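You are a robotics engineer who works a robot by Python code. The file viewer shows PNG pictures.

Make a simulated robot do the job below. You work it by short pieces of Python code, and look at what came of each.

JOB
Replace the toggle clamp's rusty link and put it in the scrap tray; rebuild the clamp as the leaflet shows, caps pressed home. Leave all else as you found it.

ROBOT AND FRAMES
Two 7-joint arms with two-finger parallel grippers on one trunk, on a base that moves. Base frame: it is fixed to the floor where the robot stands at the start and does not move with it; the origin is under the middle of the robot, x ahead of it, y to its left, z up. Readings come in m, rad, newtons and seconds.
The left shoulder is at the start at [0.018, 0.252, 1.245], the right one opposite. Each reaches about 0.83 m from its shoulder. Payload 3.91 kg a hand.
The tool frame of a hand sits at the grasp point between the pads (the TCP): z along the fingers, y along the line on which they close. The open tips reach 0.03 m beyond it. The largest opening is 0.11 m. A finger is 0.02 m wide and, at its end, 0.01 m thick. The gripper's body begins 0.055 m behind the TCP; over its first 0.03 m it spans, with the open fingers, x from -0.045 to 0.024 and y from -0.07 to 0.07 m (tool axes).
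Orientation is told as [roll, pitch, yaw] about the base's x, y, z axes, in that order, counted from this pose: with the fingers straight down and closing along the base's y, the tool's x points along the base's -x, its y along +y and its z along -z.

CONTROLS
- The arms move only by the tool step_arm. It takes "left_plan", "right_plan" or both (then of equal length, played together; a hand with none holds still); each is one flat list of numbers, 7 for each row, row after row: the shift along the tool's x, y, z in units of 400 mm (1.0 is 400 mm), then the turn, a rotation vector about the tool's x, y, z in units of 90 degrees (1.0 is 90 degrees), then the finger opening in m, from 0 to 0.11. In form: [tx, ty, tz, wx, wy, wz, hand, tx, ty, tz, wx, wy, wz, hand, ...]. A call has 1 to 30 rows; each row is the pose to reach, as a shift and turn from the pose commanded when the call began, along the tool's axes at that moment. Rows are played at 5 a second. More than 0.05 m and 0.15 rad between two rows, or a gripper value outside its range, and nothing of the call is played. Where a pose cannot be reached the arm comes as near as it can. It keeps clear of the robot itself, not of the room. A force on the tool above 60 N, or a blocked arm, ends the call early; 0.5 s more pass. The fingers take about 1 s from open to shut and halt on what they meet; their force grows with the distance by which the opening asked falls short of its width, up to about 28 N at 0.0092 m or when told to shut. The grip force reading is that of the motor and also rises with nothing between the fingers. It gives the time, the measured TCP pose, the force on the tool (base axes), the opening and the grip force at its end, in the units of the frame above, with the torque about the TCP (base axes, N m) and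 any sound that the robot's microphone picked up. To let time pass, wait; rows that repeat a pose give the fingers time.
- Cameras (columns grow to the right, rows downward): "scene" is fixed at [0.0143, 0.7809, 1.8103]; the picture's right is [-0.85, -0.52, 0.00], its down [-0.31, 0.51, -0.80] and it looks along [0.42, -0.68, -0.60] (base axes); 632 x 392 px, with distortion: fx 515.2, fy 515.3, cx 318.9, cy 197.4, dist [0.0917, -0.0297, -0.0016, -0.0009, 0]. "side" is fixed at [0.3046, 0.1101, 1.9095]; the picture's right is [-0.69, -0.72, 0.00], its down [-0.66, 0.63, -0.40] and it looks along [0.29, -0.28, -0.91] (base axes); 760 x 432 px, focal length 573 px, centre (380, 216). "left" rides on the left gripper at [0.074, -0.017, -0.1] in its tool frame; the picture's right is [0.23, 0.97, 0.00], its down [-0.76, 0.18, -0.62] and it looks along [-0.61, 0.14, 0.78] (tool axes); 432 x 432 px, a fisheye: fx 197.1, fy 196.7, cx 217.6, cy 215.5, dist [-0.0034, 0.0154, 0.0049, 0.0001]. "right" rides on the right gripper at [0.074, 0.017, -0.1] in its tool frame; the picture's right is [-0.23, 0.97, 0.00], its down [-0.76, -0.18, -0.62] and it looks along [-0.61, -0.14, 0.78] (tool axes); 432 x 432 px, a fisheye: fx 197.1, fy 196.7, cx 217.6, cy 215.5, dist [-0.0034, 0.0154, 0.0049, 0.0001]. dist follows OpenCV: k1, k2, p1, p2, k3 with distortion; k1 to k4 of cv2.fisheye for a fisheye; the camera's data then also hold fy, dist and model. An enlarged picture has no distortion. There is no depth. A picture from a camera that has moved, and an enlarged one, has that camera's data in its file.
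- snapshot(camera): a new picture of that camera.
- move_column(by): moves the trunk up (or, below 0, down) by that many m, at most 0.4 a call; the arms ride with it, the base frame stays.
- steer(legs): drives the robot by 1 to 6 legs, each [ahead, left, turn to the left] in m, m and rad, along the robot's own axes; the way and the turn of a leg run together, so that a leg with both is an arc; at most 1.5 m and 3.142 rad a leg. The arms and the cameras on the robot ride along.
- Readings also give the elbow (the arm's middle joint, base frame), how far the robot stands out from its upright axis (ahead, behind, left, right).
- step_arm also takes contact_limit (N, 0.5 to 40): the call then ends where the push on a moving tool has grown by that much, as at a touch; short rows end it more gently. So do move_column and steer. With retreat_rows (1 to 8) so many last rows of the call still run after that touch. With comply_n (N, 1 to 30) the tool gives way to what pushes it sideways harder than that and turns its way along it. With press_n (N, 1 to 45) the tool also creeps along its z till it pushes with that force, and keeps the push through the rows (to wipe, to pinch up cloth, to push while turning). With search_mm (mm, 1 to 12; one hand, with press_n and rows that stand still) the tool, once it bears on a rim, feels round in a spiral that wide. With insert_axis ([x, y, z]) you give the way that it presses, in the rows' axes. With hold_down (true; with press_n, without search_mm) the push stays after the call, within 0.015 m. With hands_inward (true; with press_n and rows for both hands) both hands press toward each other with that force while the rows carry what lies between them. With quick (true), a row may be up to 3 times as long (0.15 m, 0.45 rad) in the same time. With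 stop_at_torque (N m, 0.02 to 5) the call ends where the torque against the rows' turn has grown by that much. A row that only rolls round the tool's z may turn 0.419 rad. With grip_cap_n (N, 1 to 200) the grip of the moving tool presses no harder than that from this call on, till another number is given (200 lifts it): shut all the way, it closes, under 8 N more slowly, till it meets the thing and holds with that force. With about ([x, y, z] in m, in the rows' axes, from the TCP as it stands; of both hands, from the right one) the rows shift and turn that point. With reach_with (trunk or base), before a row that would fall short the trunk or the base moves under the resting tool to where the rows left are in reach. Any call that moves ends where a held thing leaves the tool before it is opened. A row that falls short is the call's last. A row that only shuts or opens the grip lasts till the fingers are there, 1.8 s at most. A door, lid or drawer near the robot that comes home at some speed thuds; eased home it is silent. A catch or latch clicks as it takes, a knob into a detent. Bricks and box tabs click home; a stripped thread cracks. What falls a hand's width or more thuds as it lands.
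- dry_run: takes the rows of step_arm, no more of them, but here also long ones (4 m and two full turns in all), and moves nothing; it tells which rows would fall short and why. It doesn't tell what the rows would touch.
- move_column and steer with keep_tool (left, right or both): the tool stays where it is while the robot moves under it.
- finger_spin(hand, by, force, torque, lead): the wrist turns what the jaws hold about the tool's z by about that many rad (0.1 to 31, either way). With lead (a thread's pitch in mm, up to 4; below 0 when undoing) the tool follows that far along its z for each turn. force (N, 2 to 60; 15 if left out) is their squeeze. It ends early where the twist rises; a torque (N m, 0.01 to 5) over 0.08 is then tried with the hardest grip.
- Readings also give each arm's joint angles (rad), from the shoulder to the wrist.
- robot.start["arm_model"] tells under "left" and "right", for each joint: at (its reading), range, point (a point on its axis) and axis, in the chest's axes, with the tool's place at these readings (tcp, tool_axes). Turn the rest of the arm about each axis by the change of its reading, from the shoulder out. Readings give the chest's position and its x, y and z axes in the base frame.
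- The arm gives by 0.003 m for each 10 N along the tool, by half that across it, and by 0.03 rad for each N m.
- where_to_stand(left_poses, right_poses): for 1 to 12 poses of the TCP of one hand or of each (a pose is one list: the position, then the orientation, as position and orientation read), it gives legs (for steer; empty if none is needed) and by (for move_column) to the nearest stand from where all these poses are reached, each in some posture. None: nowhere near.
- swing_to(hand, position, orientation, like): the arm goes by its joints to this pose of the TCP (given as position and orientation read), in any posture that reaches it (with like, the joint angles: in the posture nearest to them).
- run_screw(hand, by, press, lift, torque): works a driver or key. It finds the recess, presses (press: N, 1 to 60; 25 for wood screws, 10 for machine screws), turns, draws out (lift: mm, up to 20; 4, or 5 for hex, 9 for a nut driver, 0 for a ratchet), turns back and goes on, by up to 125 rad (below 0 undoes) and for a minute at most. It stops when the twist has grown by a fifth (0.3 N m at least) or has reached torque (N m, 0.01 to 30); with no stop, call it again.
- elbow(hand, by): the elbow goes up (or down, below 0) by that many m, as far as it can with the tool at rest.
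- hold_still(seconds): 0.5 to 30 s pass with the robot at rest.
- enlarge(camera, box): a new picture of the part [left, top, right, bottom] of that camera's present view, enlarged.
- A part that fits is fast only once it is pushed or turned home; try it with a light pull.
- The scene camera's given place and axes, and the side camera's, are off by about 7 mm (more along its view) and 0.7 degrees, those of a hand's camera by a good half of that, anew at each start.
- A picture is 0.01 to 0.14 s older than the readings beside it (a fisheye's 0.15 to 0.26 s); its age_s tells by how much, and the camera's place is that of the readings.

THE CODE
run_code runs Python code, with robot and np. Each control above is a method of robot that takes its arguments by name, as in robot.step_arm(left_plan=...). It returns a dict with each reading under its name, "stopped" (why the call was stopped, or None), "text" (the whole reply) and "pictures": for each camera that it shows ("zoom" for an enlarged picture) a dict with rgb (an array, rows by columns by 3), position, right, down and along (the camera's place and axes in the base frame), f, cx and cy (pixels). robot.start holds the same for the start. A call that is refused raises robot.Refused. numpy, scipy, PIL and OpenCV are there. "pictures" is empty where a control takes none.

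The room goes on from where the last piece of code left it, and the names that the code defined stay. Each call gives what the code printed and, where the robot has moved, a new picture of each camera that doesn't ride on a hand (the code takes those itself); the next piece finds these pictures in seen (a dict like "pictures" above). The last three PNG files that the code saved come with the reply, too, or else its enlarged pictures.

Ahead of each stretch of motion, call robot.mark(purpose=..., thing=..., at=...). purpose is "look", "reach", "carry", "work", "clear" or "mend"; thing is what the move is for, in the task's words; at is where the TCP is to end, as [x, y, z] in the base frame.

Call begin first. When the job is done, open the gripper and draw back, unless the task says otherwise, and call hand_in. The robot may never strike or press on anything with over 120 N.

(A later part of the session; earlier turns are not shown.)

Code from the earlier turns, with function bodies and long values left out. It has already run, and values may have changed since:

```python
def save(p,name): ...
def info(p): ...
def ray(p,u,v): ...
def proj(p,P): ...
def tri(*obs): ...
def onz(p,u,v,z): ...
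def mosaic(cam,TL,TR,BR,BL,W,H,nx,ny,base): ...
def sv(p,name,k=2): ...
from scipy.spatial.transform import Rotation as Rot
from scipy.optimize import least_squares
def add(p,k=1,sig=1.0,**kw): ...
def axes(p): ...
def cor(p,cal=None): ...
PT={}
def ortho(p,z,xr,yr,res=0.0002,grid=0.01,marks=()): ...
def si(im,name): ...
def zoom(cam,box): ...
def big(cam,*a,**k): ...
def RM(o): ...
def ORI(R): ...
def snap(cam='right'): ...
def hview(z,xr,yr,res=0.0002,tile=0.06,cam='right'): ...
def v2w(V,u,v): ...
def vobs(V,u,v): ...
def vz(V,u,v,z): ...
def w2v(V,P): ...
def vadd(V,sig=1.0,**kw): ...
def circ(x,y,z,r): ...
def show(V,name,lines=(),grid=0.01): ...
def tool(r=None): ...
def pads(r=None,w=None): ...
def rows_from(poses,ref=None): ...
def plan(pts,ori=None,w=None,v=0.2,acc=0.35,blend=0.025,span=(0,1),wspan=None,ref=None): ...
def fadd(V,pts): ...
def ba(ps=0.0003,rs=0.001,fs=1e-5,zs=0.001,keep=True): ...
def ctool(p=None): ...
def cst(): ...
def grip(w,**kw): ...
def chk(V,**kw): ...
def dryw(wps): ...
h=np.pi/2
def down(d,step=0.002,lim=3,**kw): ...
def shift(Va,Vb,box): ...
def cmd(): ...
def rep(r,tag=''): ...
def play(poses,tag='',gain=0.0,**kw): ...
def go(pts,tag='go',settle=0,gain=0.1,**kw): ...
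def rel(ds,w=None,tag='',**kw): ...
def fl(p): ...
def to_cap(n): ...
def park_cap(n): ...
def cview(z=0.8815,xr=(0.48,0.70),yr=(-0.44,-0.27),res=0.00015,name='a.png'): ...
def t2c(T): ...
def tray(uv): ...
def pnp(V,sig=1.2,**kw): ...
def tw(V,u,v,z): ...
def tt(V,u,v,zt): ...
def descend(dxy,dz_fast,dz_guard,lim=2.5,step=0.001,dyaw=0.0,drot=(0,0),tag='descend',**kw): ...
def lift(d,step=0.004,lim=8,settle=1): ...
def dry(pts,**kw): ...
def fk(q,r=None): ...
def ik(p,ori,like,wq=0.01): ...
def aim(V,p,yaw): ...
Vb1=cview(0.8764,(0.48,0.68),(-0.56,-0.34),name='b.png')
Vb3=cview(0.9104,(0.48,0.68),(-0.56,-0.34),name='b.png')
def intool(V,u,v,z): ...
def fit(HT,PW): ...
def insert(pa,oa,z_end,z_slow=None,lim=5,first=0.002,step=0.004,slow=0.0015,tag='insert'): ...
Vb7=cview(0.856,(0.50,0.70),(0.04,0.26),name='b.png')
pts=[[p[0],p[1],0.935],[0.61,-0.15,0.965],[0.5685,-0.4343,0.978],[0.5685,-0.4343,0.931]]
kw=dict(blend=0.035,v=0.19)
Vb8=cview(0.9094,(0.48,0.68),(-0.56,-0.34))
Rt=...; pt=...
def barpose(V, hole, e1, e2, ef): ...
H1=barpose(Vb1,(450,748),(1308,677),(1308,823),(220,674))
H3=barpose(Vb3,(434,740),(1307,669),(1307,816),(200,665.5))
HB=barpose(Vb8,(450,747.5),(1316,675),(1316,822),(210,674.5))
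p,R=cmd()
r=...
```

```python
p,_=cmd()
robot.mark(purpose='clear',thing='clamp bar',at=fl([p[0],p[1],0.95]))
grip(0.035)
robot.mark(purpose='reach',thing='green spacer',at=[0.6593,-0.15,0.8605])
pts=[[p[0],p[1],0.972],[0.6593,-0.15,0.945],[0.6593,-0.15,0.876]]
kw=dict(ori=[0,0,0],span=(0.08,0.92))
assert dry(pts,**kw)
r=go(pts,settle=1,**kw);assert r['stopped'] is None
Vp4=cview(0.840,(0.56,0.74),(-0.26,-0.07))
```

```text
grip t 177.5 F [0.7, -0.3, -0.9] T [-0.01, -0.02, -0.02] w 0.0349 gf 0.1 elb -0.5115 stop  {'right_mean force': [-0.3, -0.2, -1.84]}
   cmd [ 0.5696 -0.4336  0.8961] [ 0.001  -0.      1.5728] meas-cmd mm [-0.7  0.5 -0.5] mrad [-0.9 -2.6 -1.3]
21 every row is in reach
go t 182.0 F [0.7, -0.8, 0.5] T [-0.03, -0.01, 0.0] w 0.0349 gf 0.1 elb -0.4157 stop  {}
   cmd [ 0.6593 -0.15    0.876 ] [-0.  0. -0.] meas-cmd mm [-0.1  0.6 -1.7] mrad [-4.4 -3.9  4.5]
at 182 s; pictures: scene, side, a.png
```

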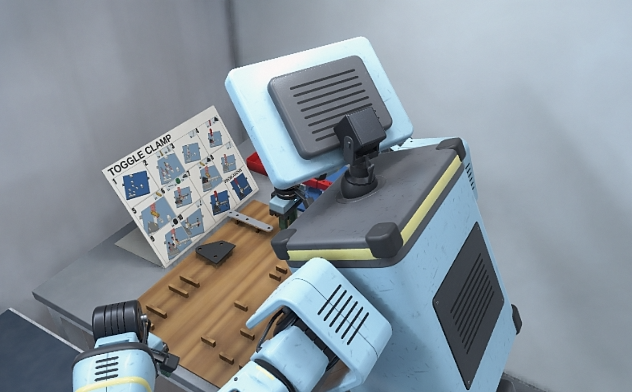

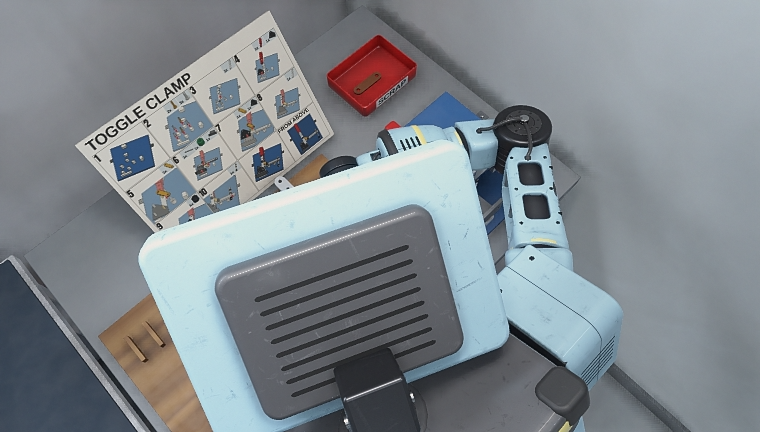

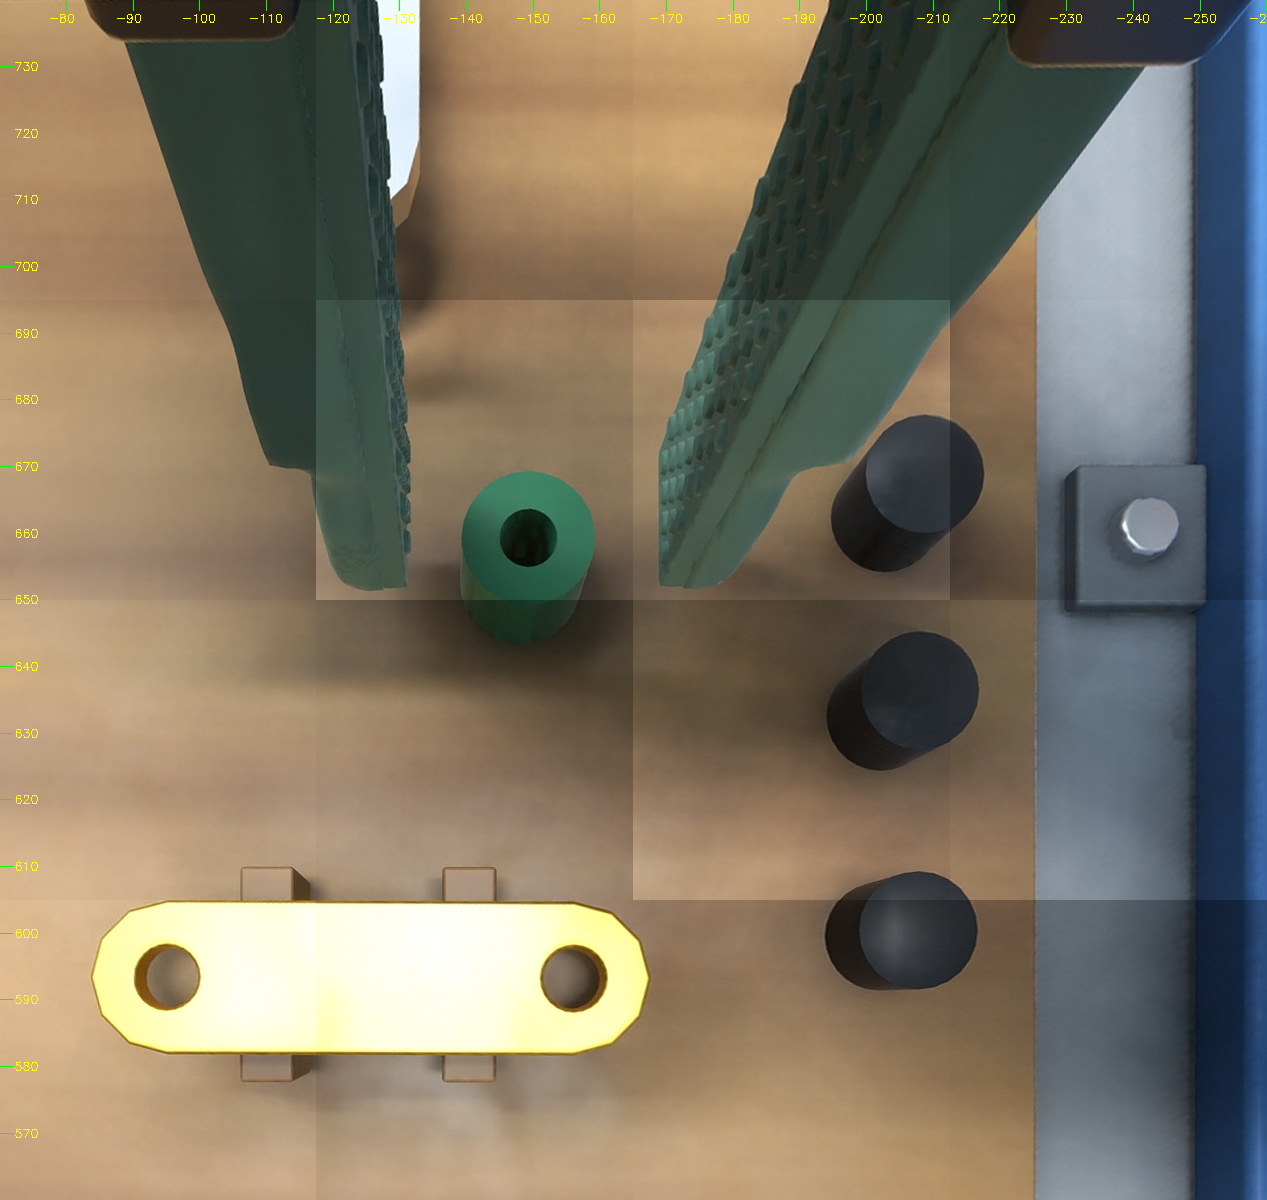

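```python
go([[0.6594,-0.1496,0.861]],ori=[0.001,0.001,0],acc=0.2,gain=0.1)
r=grip(0.0);assert 0.017<r['right_width']<0.021
Vp5=cview(0.840,(0.56,0.74),(-0.26,-0.07),name='b.png')
robot.mark(purpose='carry',thing='green spacer',at=[0.6086,-0.3665,0.897])
p,_=cmd()
pts=[[p[0],p[1],0.955],[0.6086,-0.3665,0.975],[0.6086,-0.3665,0.935]]
assert dry(pts)
r=go(pts,settle=2,gain=0)
Vp6=cview(0.8949,(0.48,0.68),(-0.50,-0.27))
```

```text
go t 183.3 F [-0.2, 0.4, -0.4] T [-0.02, 0.0, -0.03] w 0.0349 gf 0.1 elb -0.4167 stop  {}
   cmd [ 0.6594 -0.1496  0.861 ] [0.001 0.001 0.   ] meas-cmd mm [-0.9 -0.5 -1.4] mrad [ 1.1 -2.  -0.8]
grip t 183.8 F [-0.3, 0.0, 1.1] T [0.01, -0.02, 0.0] w 0.019 gf 27.7 elb -0.4167 stop  {'right_mean force': [-0.1, -0.36, 0.16]}
   cmd [ 0.6593 -0.1497  0.8609] [ 0.0011  0.0008 -0.0001] meas-cmd mm [-0.8 -0.5 -1.3] mrad [ 1.1 -1.8 -0.7]
12 every row is in reach
go t 186.9 F [-0.5, -0.2, 0.2] T [0.01, 0.02, -0.01] w 0.019 gf 28.1 elb -0.509 stop  {'right_mean force': [0.08, -0.23, -0.1]}
   cmd [ 0.6086 -0.3665  0.935 ] [ 0.0011  0.0008 -0.0001] meas-cmd mm [-0.3 -0.7 -1.7] mrad [ 0.3 -0.9 -0.7]
at 187 s; pictures: scene, side, b.png, a.png
```

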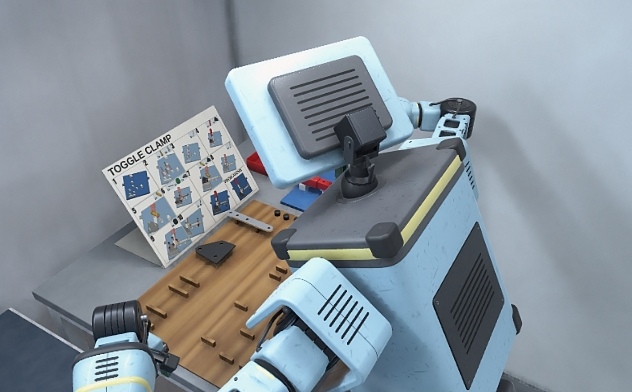

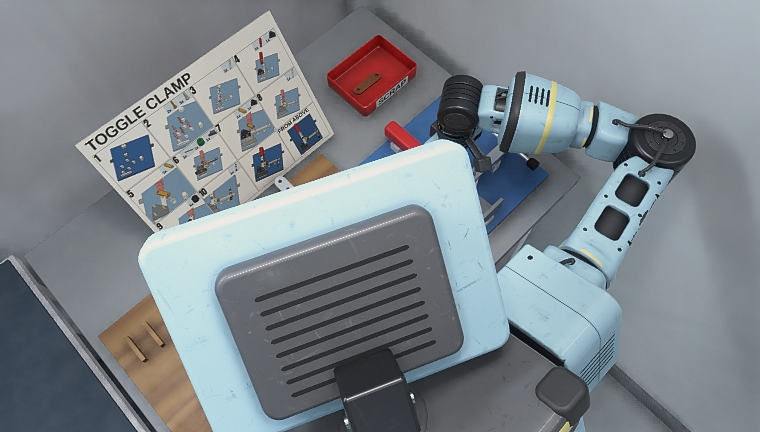

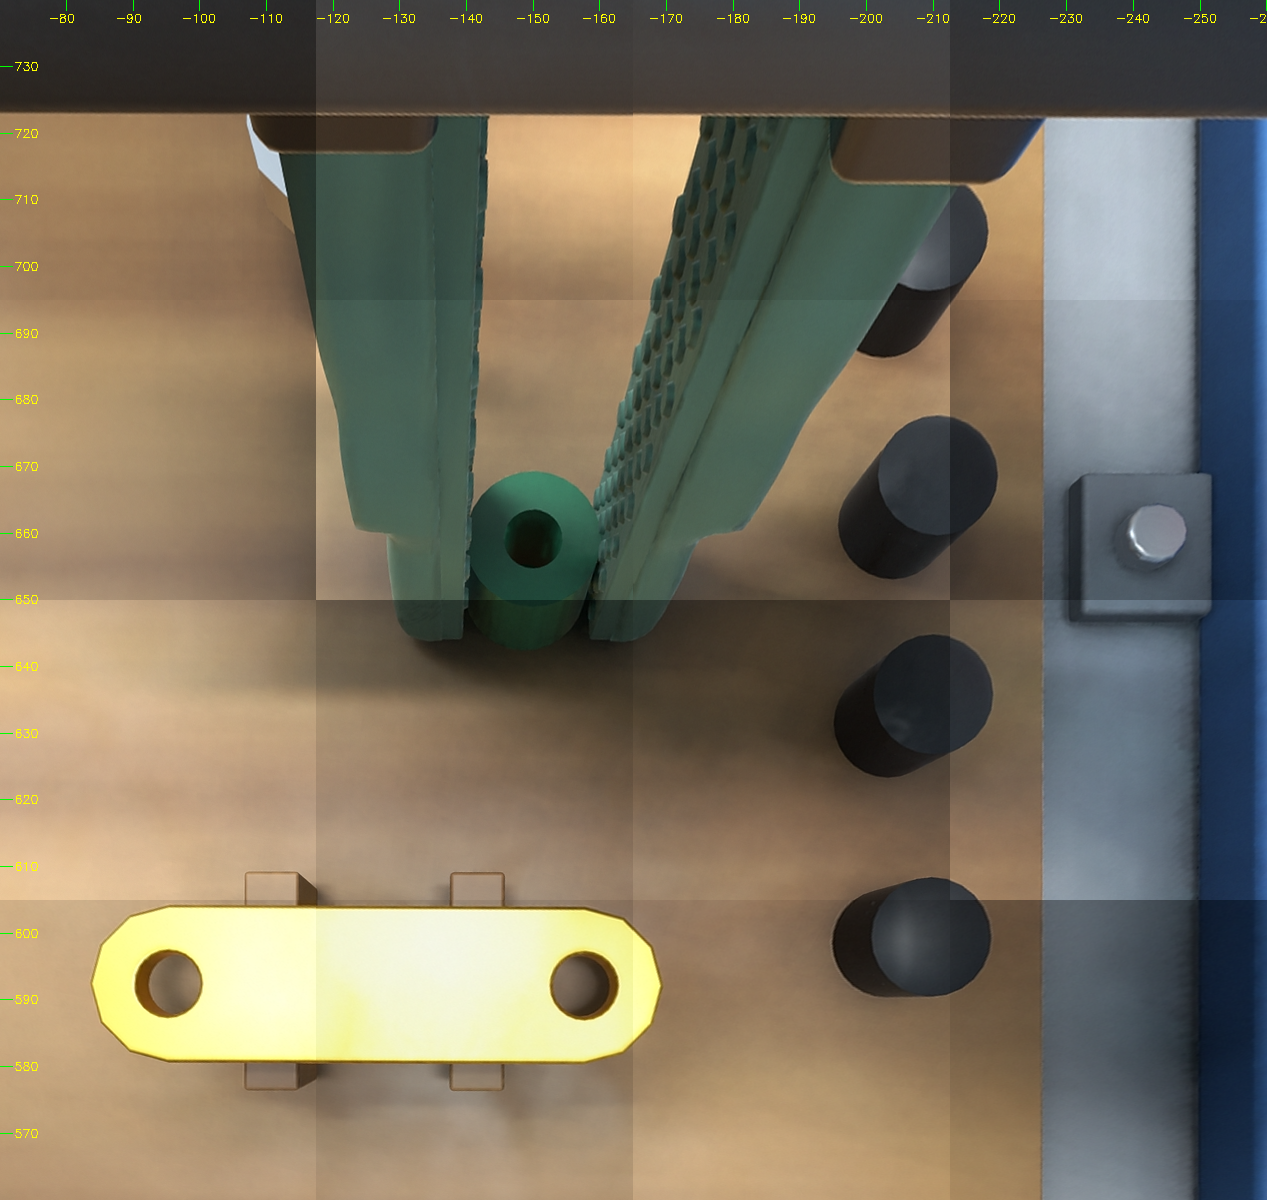

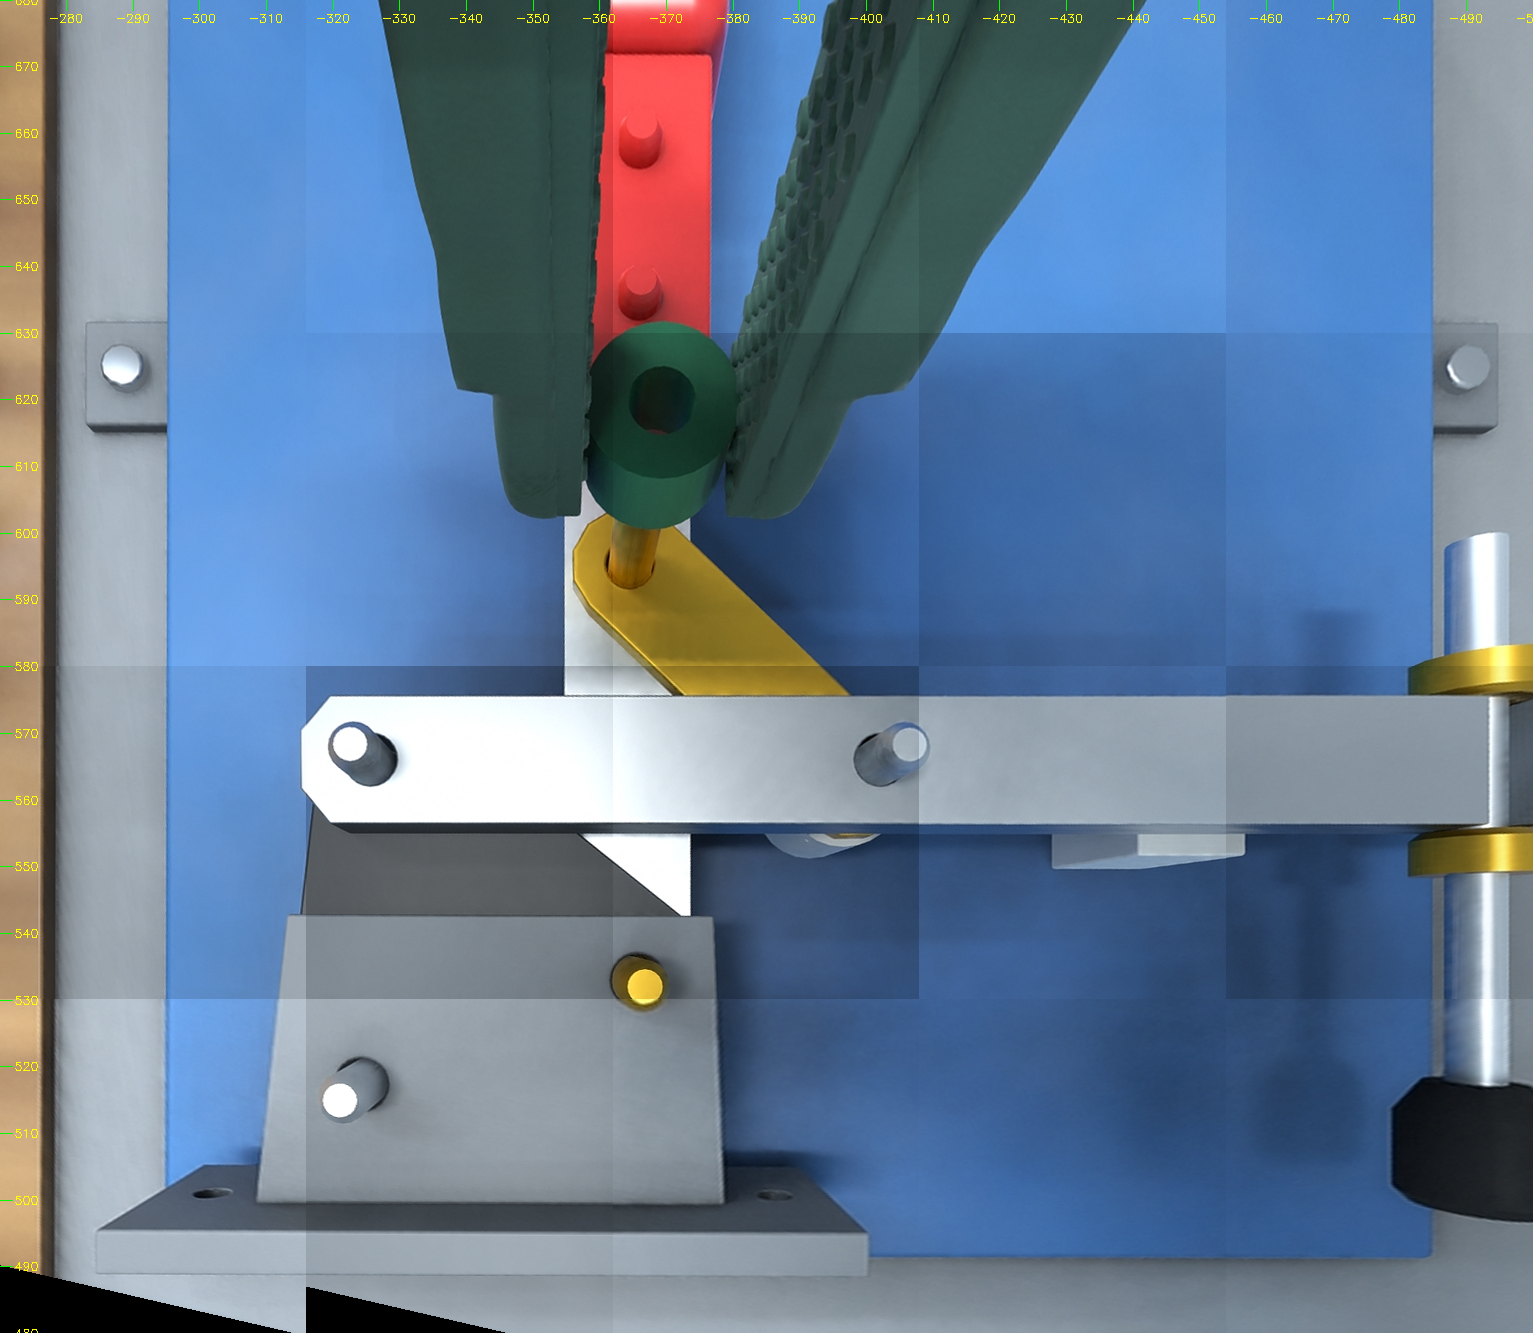

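```python
def zt_from(V,a,b,dist):
    from scipy.optimize import brentq
    return brentq(lambda z:np.linalg.norm(tt(V,*a,z)-tt(V,*b,z))-dist,-0.05,0.2)
zs=zt_from(Vp5,(168.5,983),(584.5,985),0.0579)+0.847-0.8398;print('spacer top in tool',zs,tt(Vp5,533,538.5,zs))
pt,Rt=pnp(Vp6,bL=(121,364),bR=(1469,366),pA=(350,744),pB=(340,1100),pC=(645,986),pE=(909.5,744),g1=(288,915),g2=(713,917),g3=(257,1202),g4=(725,1204),f1=(868,1234),f3=(96,1231),q3=(1245,855),q4=(1138,855))
st=tt(Vp6,662,399.5,zs);sb=pt+Rt@(st+[0,0,0.014]);print(st,'bottom world',sb,'pin',PT['pD'],'link hole',tw(Vp6,630,564,0.8624))
d=PT['pD']-sb;print(d*1000);assert np.linalg.norm(d[:2])<0.002
p,R=cmd();zend=p[2]-(sb[2]-0.8624)
r=insert(p+[d[0],d[1],0],ORI(R),zend-0.004,zend+0.002,lim=5,first=0.0015)
print('expected',zend)
Vp7=cview(0.8764,(0.50,0.68),(-0.44,-0.27))
```

```text
spacer top in tool 0.01870976532138824 [0.0002 0.0001 0.0187]
true [ 0.6077 -0.3669  0.9328] [ 0.0005 -0.0022  0.0006] true-meas [-0.6  0.4 -0.4 -0.9 -2.1  1.4] true-cmd [-0.9 -0.4 -2.2] [-0.6 -3.   0.7] res {'bL': 1.5, 'bR': 1.0, 'pA': 2.2, 'pB': 0.9, 'pC': 0.3, 'pE': 3.1, 'g1': 0.6, 'g2': 0.4, 'g3': 1.2, 'g4': 0.4, 'f1': 2.2, 'f3': 1.4, 'q3': 0.7, 'q4': 0.9}
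[0.0002 0.     0.0187] bottom world [ 0.6076 -0.3668  0.9001] pin [ 0.6086 -0.3665  0.8949] link hole [ 0.6084 -0.3665  0.8624]
[ 1.023   0.3392 -5.2337]
insert t 190.3 F [0.8, 0.3, 0.6] T [0.0, 0.04, 0.01] w 0.019 gf 27.7 elb -0.5112 stop stopped in row 14 (right hand): the force on the tool changed by as much as was asked; the commanded pose now  {}
   cmd [ 0.6096 -0.3662  0.8954] [ 0.0011  0.0008 -0.0001] meas-cmd mm [-0.   0.8  0. ] mrad [ 2.1 -2.3  4.2]
expected 0.8972663277775343
at 190 s; pictures: scene, side, a.png
```

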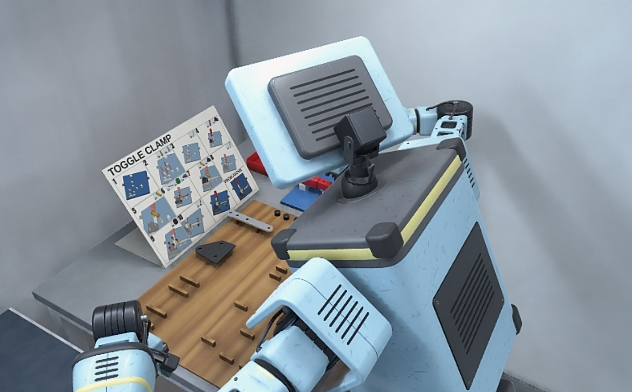

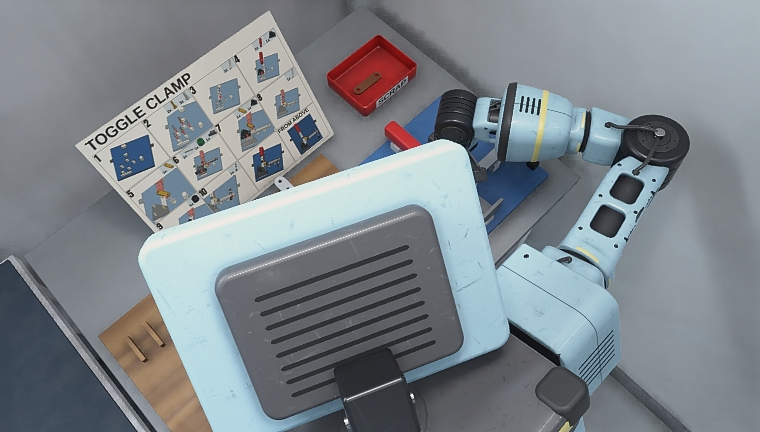

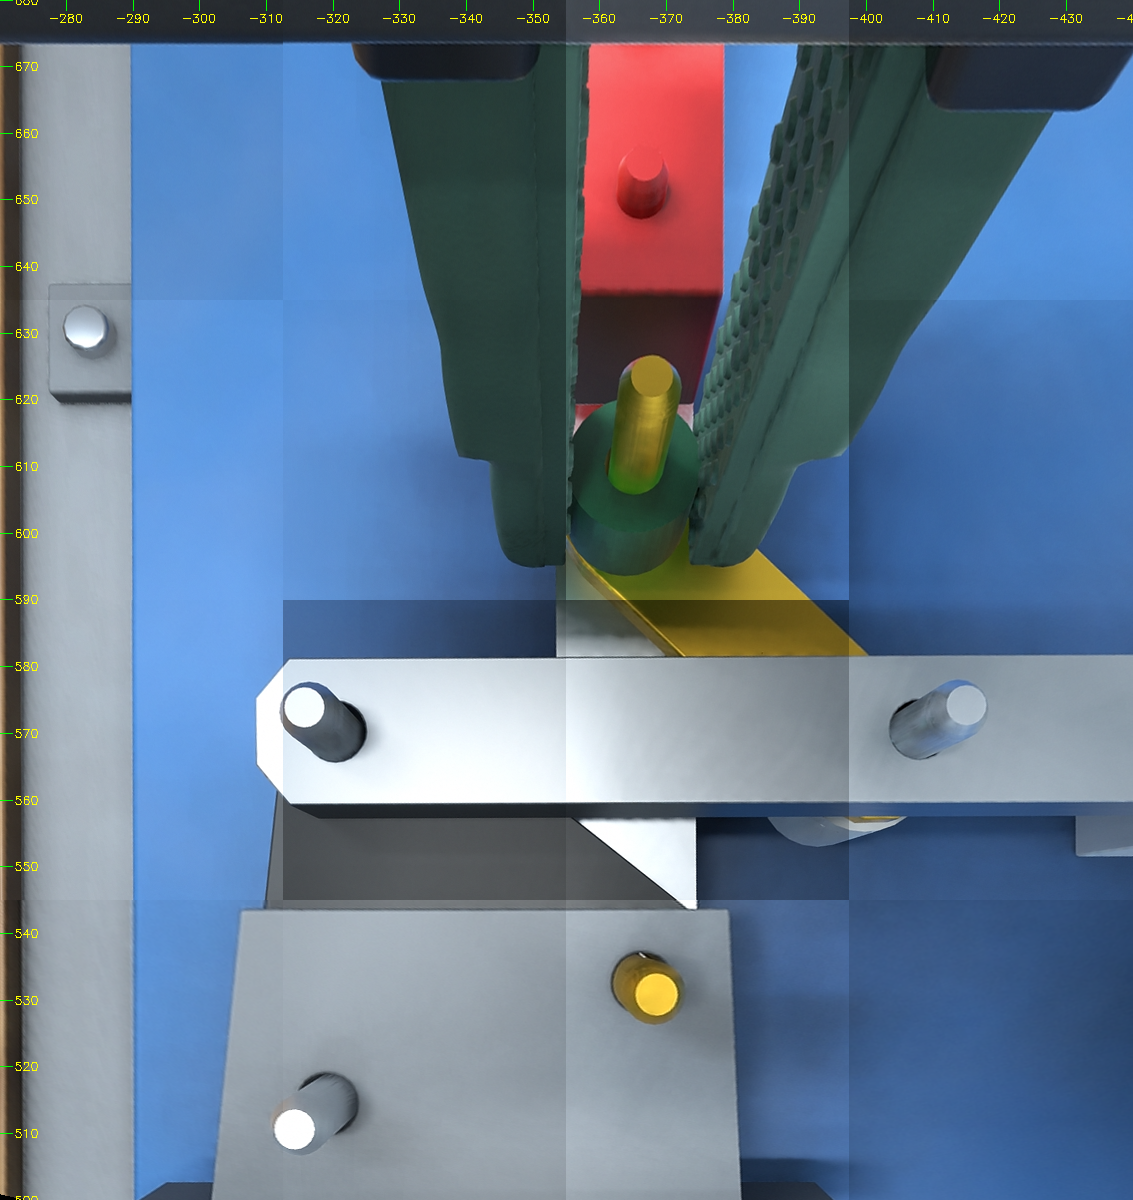

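```python
p,_=cmd()
robot.mark(purpose='clear',thing='green spacer',at=fl([p[0],p[1],0.95]))
grip(0.034)
robot.mark(purpose='reach',thing='upper link',at=[0.593,-0.127,0.8728])
pts=[[p[0],p[1],0.97],[0.593,-0.127,0.945],[0.593,-0.127,0.886]]
kw=dict(ori=[0,0,h],span=(0.08,0.95))
assert dry(pts,**kw)
r=go(pts,settle=2,**kw);assert r['stopped'] is None
Vl5=cview(0.847,(0.46,0.68),(-0.26,-0.05))
```

```text
grip t 191.0 F [-0.7, -0.1, -0.1] T [0.02, -0.01, 0.0] w 0.0338 gf 0.0 elb -0.5112 stop  {'right_mean force': [0.06, 0.04, 0.07]}
   cmd [ 0.6096 -0.3662  0.8954] [ 0.0011  0.0008 -0.0001] meas-cmd mm [-0.1  0.8 -0. ] mrad [ 2.1 -2.2  4.1]
20 every row is in reach
go t 195.5 F [0.7, 0.0, 0.5] T [0.0, 0.0, -0.01] w 0.0338 gf 0.1 elb -0.4242 stop  {'right_mean force': [0.15, 0.4, -0.44]}
   cmd [ 0.593 -0.127  0.886] [0.     0.     1.5708] meas-cmd mm [-0.6 -0.7 -0.7] mrad [-3.2 -1.9 -5.7]
at 196 s; pictures: scene, side, a.png
```

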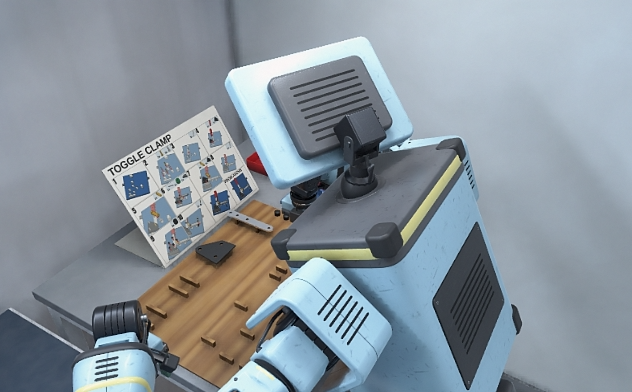

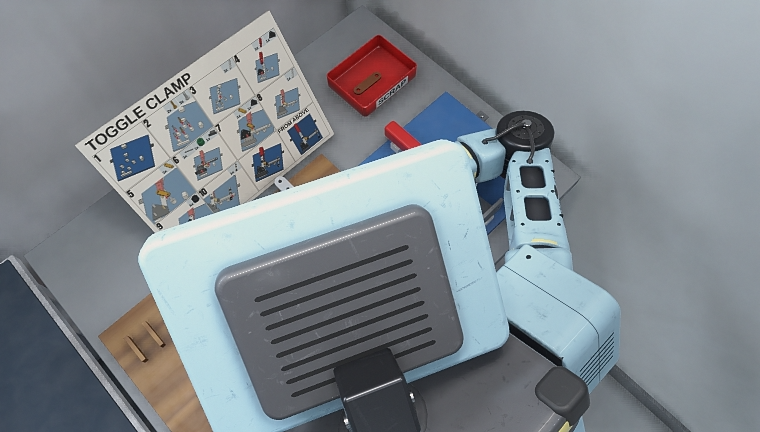

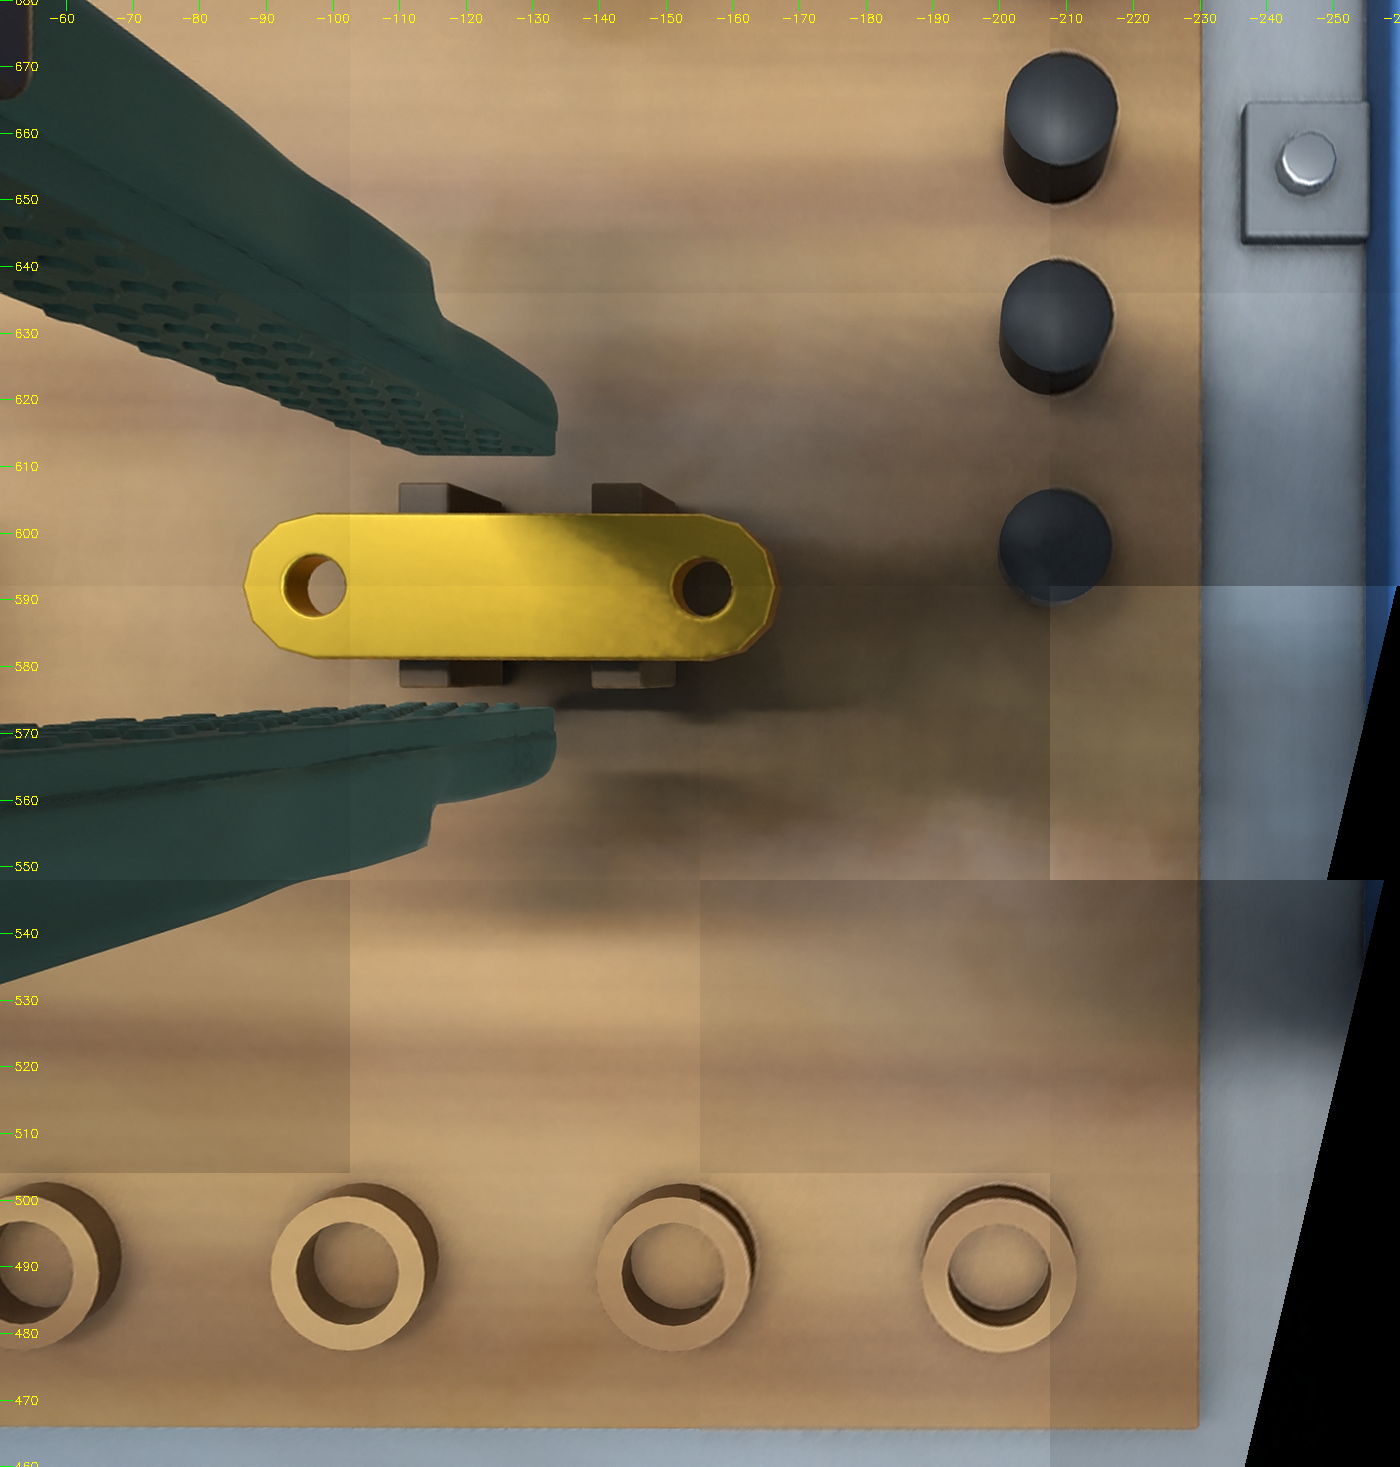

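```python
pt,Rt=pnp(Vl5,r3=(347.5,1273),r2=(673.5,1274),r1=(999.5,1275),bL=(1309,160),ol=(314,585.5),wNR=(1198,1429))
a_=tw(Vl5,314,585.5,0.847);b_=tw(Vl5,702,587.5,0.847);m=(a_+b_)/2;yy=np.arctan2(*(a_-b_)[[1,0]]);print(a_,b_,yy,np.linalg.norm(a_-b_))
for n,a in dict(B=(1055.5,545),A=(1057,315),C=(1062,108)).items(): PT['s'+n]=tw(Vl5,*a,0.8378);print(n,PT['s'+n])
pa,oa=aim(Vl5,[m[0],m[1],0.8726],yy);print(pa,oa)
go([pa],ori=oa,acc=0.2,gain=0)
r=grip(0.0);assert 0.019<r['right_width']<0.023
Vl6=cview(0.847,(0.53,0.66),(-0.24,-0.06),name='b.png')
robot.mark(purpose='carry',thing='upper link',at=[0.5886,-0.3874,0.908])
p,_=cmd()
pts=[[p[0],p[1],0.95],[0.5886,-0.3874,0.975],[0.5886,-0.3874,0.9305]]
kw=dict(ori=[0,0,0.806],span=(0.1,0.85))
assert dry(pts,**kw)
r=go(pts,settle=2,gain=0,**kw)
Vl7=cview(0.8949,(0.48,0.66),(-0.50,-0.29))
```

```text
true [ 0.593  -0.1282  0.8847] [-0.0012  0.0026  1.5669] true-meas [ 1.1 -1.  -0.4  0.7  0.7  1.8] true-cmd [ 0.  -1.2 -1.3] [-2.3 -1.  -3.4] res {'r3': 0.2, 'r2': 0.5, 'r1': 0.5, 'bL': 0.3, 'ol': 0.2, 'wNR': 1.3}
[ 0.5931 -0.0984  0.847 ] [ 0.5929 -0.1564  0.847 ] 1.5673726933399987 0.058031563116022235
B [ 0.6007 -0.2101  0.8378]
A [ 0.6374 -0.2103  0.8378]
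C [ 0.6705 -0.211   0.8378]
[ 0.593  -0.1262  0.8739] [ 0.001  -0.0023  1.5707]
go t 196.4 F [0.3, -0.2, 0.5] T [0.01, 0.0, 0.0] w 0.0338 gf 0.1 elb -0.4185 stop  {}
   cmd [ 0.593  -0.1262  0.8739] [ 0.001  -0.0023  1.5707] meas-cmd mm [ 0.1  0.2 -0.5] mrad [-3.2 -2.  -4.9]
grip t 197.0 F [-0.5, 0.6, 0.7] T [-0.03, 0.01, -0.02] w 0.0218 gf 28.2 elb -0.4185 stop  {'right_mean force': [0.17, -0.18, -0.07]}
   cmd [ 0.593  -0.1262  0.8739] [ 0.001  -0.0023  1.5707] meas-cmd mm [ 0.6  0.6 -0.9] mrad [-3.6 -1.5  4.5]
13 every row is in reach
go t 200.1 F [1.0, -0.3, -0.3] T [-0.01, -0.01, 0.0] w 0.0218 gf 28.1 elb -0.5089 stop  {'right_mean force': [0.19, 0.29, -0.52]}
   cmd [ 0.5886 -0.3874  0.9305] [0.    0.    0.806] meas-cmd mm [-0.9  1.1  0.5] mrad [1.3 4.8 1.7]
at 200 s; pictures: scene, side, b.png, a.png
```

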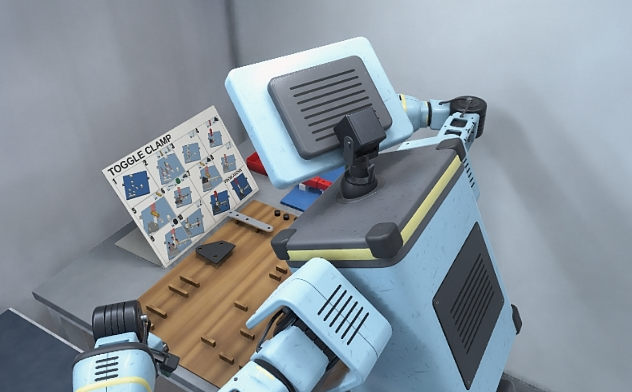

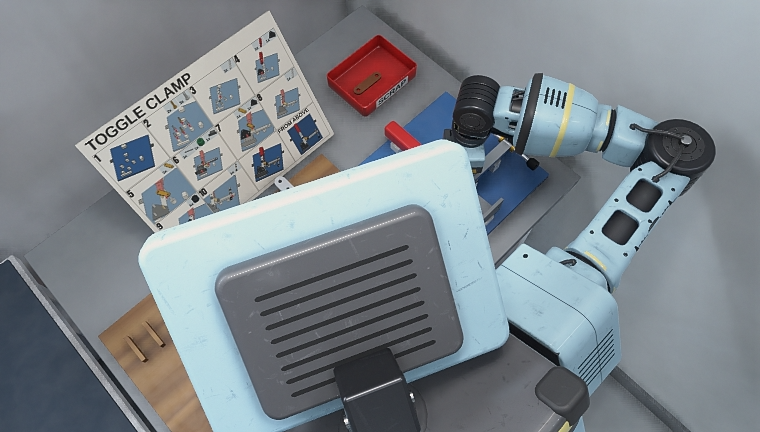

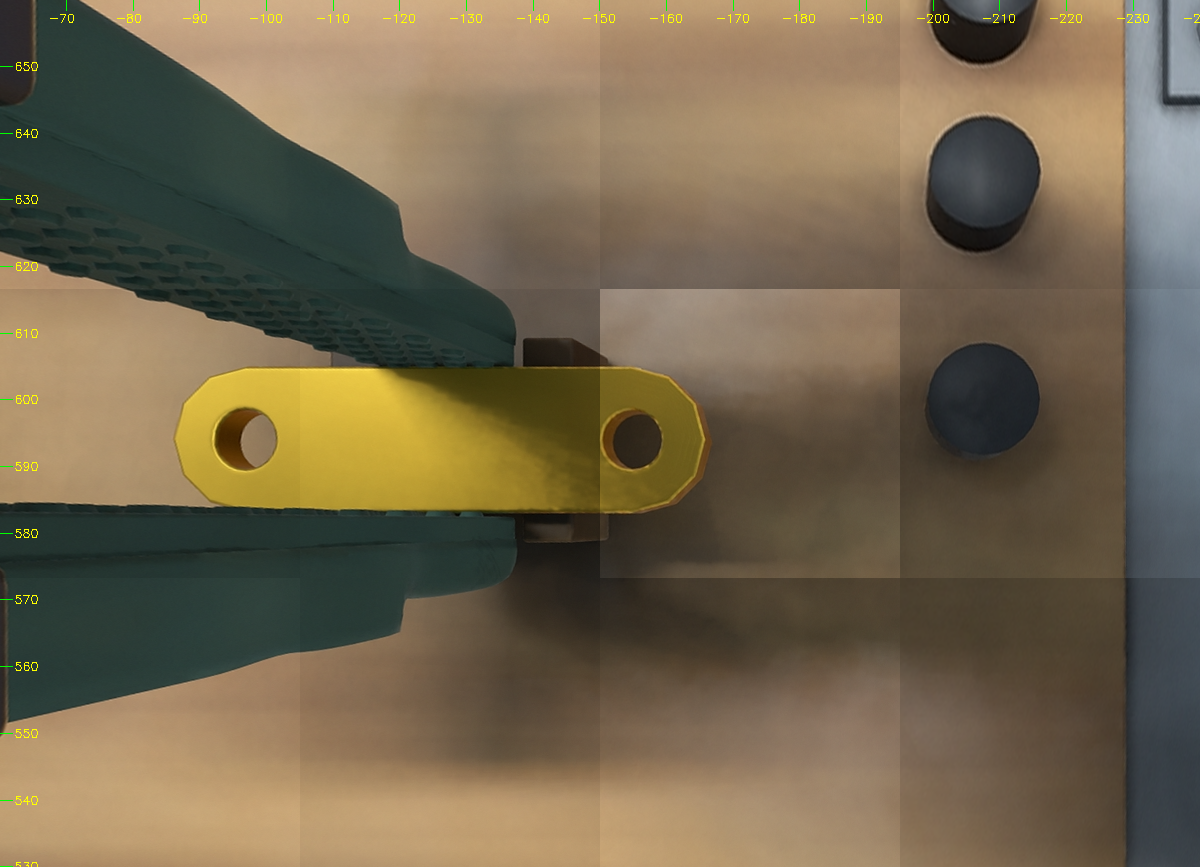

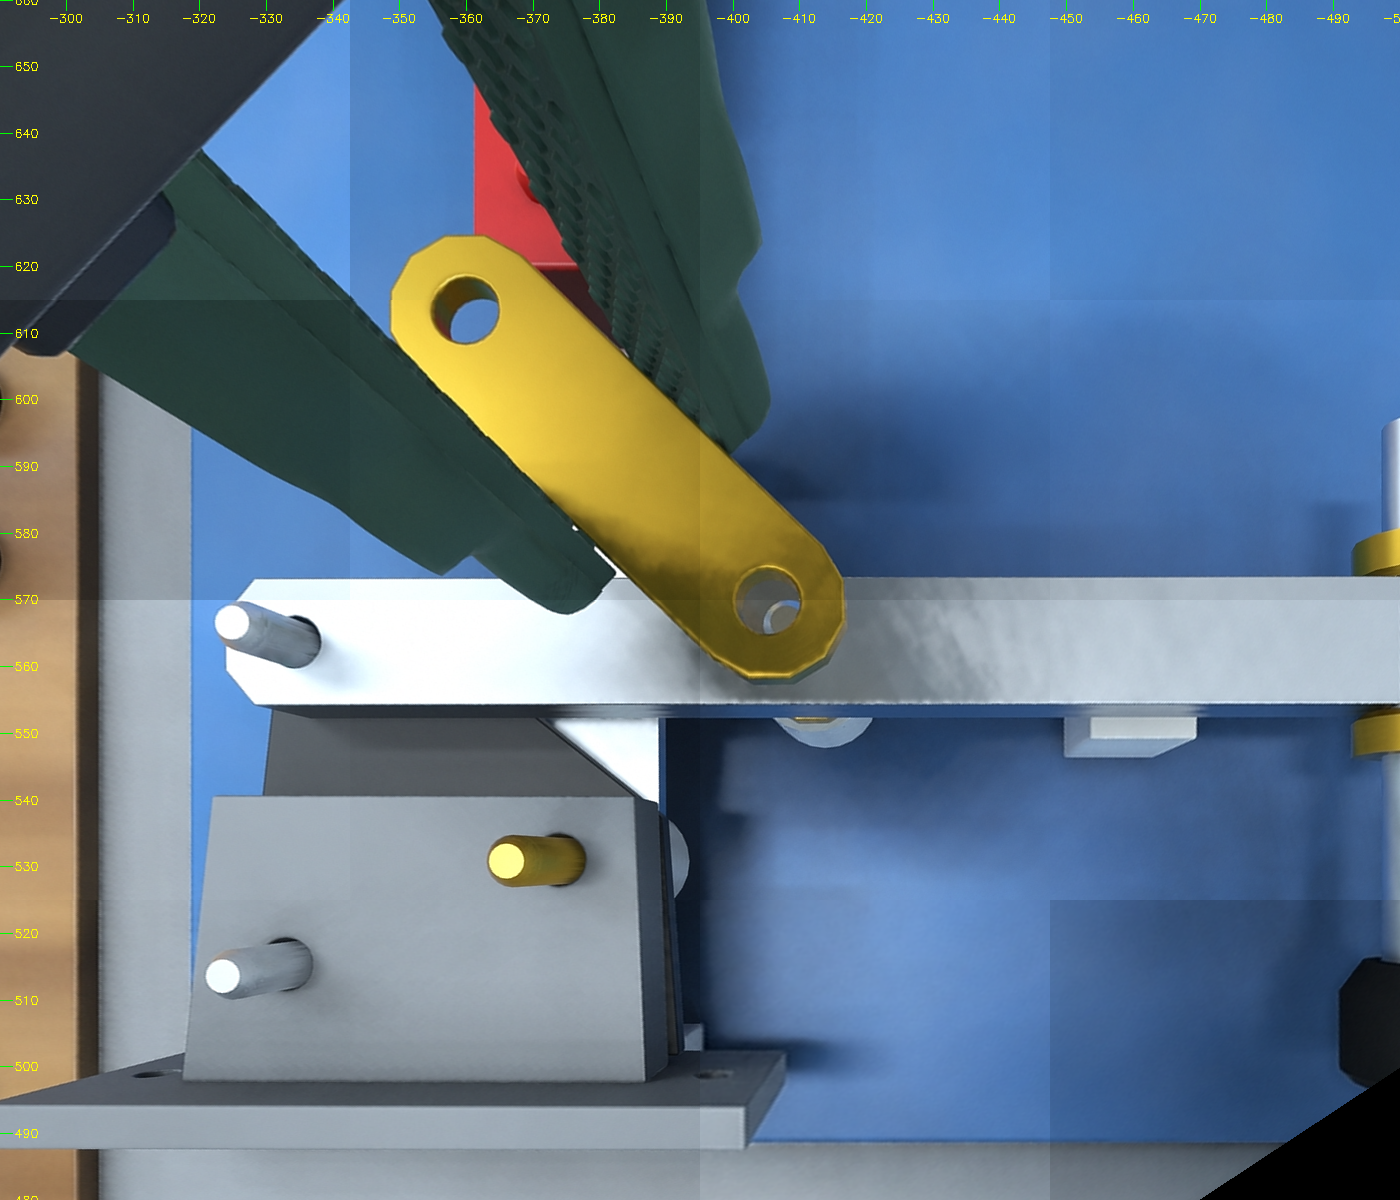

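```python
pt,Rt=pnp(Vl7,pA=(232,622),pB=(222.5,976),pC=(506,860.5),g1=(213,796),g2=(633,796),g3=(183,1080),g4=(645,1082),f1=(744,1107),f2=(744,1149),q3=(1197,737),q4=(1091,737))
zl=zt_from(Vl7,(465,310),(768,599),0.0579)
HT2=np.array([tt(Vl7,465,310,zl),tt(Vl7,768,599,zl)]);print(HT2)
pE=tw(Vp6,909.5,744,0.8899);pA=tw(Vp6,350,744,0.8897);print('pins',pA,tw(Vl7,232,622,0.8897),pE,tw(Vl7,787,622,0.8899))
HW=pt+HT2@Rt.T;print('holes world',HW)
t,yw=fit(HT2,[PT['pD'],pE])
pa,oa=aim(Vl7,[t[0],t[1],pt[2]],yw);p,R=cmd();print(pa-p,oa)
assert np.linalg.norm((pa-p)[:2])<0.0025
zend=p[2]-(HW[:,2].mean()-0.8814)
r=insert(pa,oa,zend-0.0045,zend+0.002);print('expected true',0.8814+zl)
Vl8=cview(0.8814,(0.50,0.66),(-0.47,-0.29))
```

```text
true [ 0.588  -0.3866  0.9312] [0.0047 0.0019 0.8074] true-meas [ 0.6 -0.9  0.4  0.6 -0.1 -0.4] true-cmd [-0.6  0.8  0.7] [1.9 4.8 1.3] res {'pA': 2.2, 'pB': 1.5, 'pC': 0.1, 'g1': 0.6, 'g2': 1.2, 'g3': 0.9, 'g4': 0.7, 'f1': 1.3, 'f2': 0.5, 'q3': 0.6, 'q4': 0.7}
[[-0.0285 -0.      0.0254]
 [ 0.0294 -0.0001  0.0254]]
pins [ 0.5688 -0.3211  0.8897] [ 0.5689 -0.3212  0.8897] [ 0.5689 -0.4079  0.8899] [ 0.5688 -0.4081  0.8899]
holes world [[ 0.6076 -0.366   0.9058]
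 [ 0.5676 -0.4079  0.9059]]
fit [ 0.589  -0.3869] 0.8051575760994523 res mm [[0.19, 0.2], [-0.19, -0.2]]
[ 0.001  -0.0002  0.    ] [-0.0047 -0.002   0.8038]
insert t 202.6 F [-0.9, -0.1, 0.6] T [0.01, 0.03, -0.02] w 0.0218 gf 27.6 elb -0.5107 stop stopped in row 10 (right hand): the force on the tool changed by as much as was asked; the commanded pose now  {}
   cmd [ 0.5896 -0.3876  0.9069] [-0.0047 -0.002   0.8038] meas-cmd mm [-0.8  0.2  0. ] mrad [ 1.1 -2.7  4.1]
expected true 0.9067787913317229
at 203 s; pictures: scene, side, a.png
```

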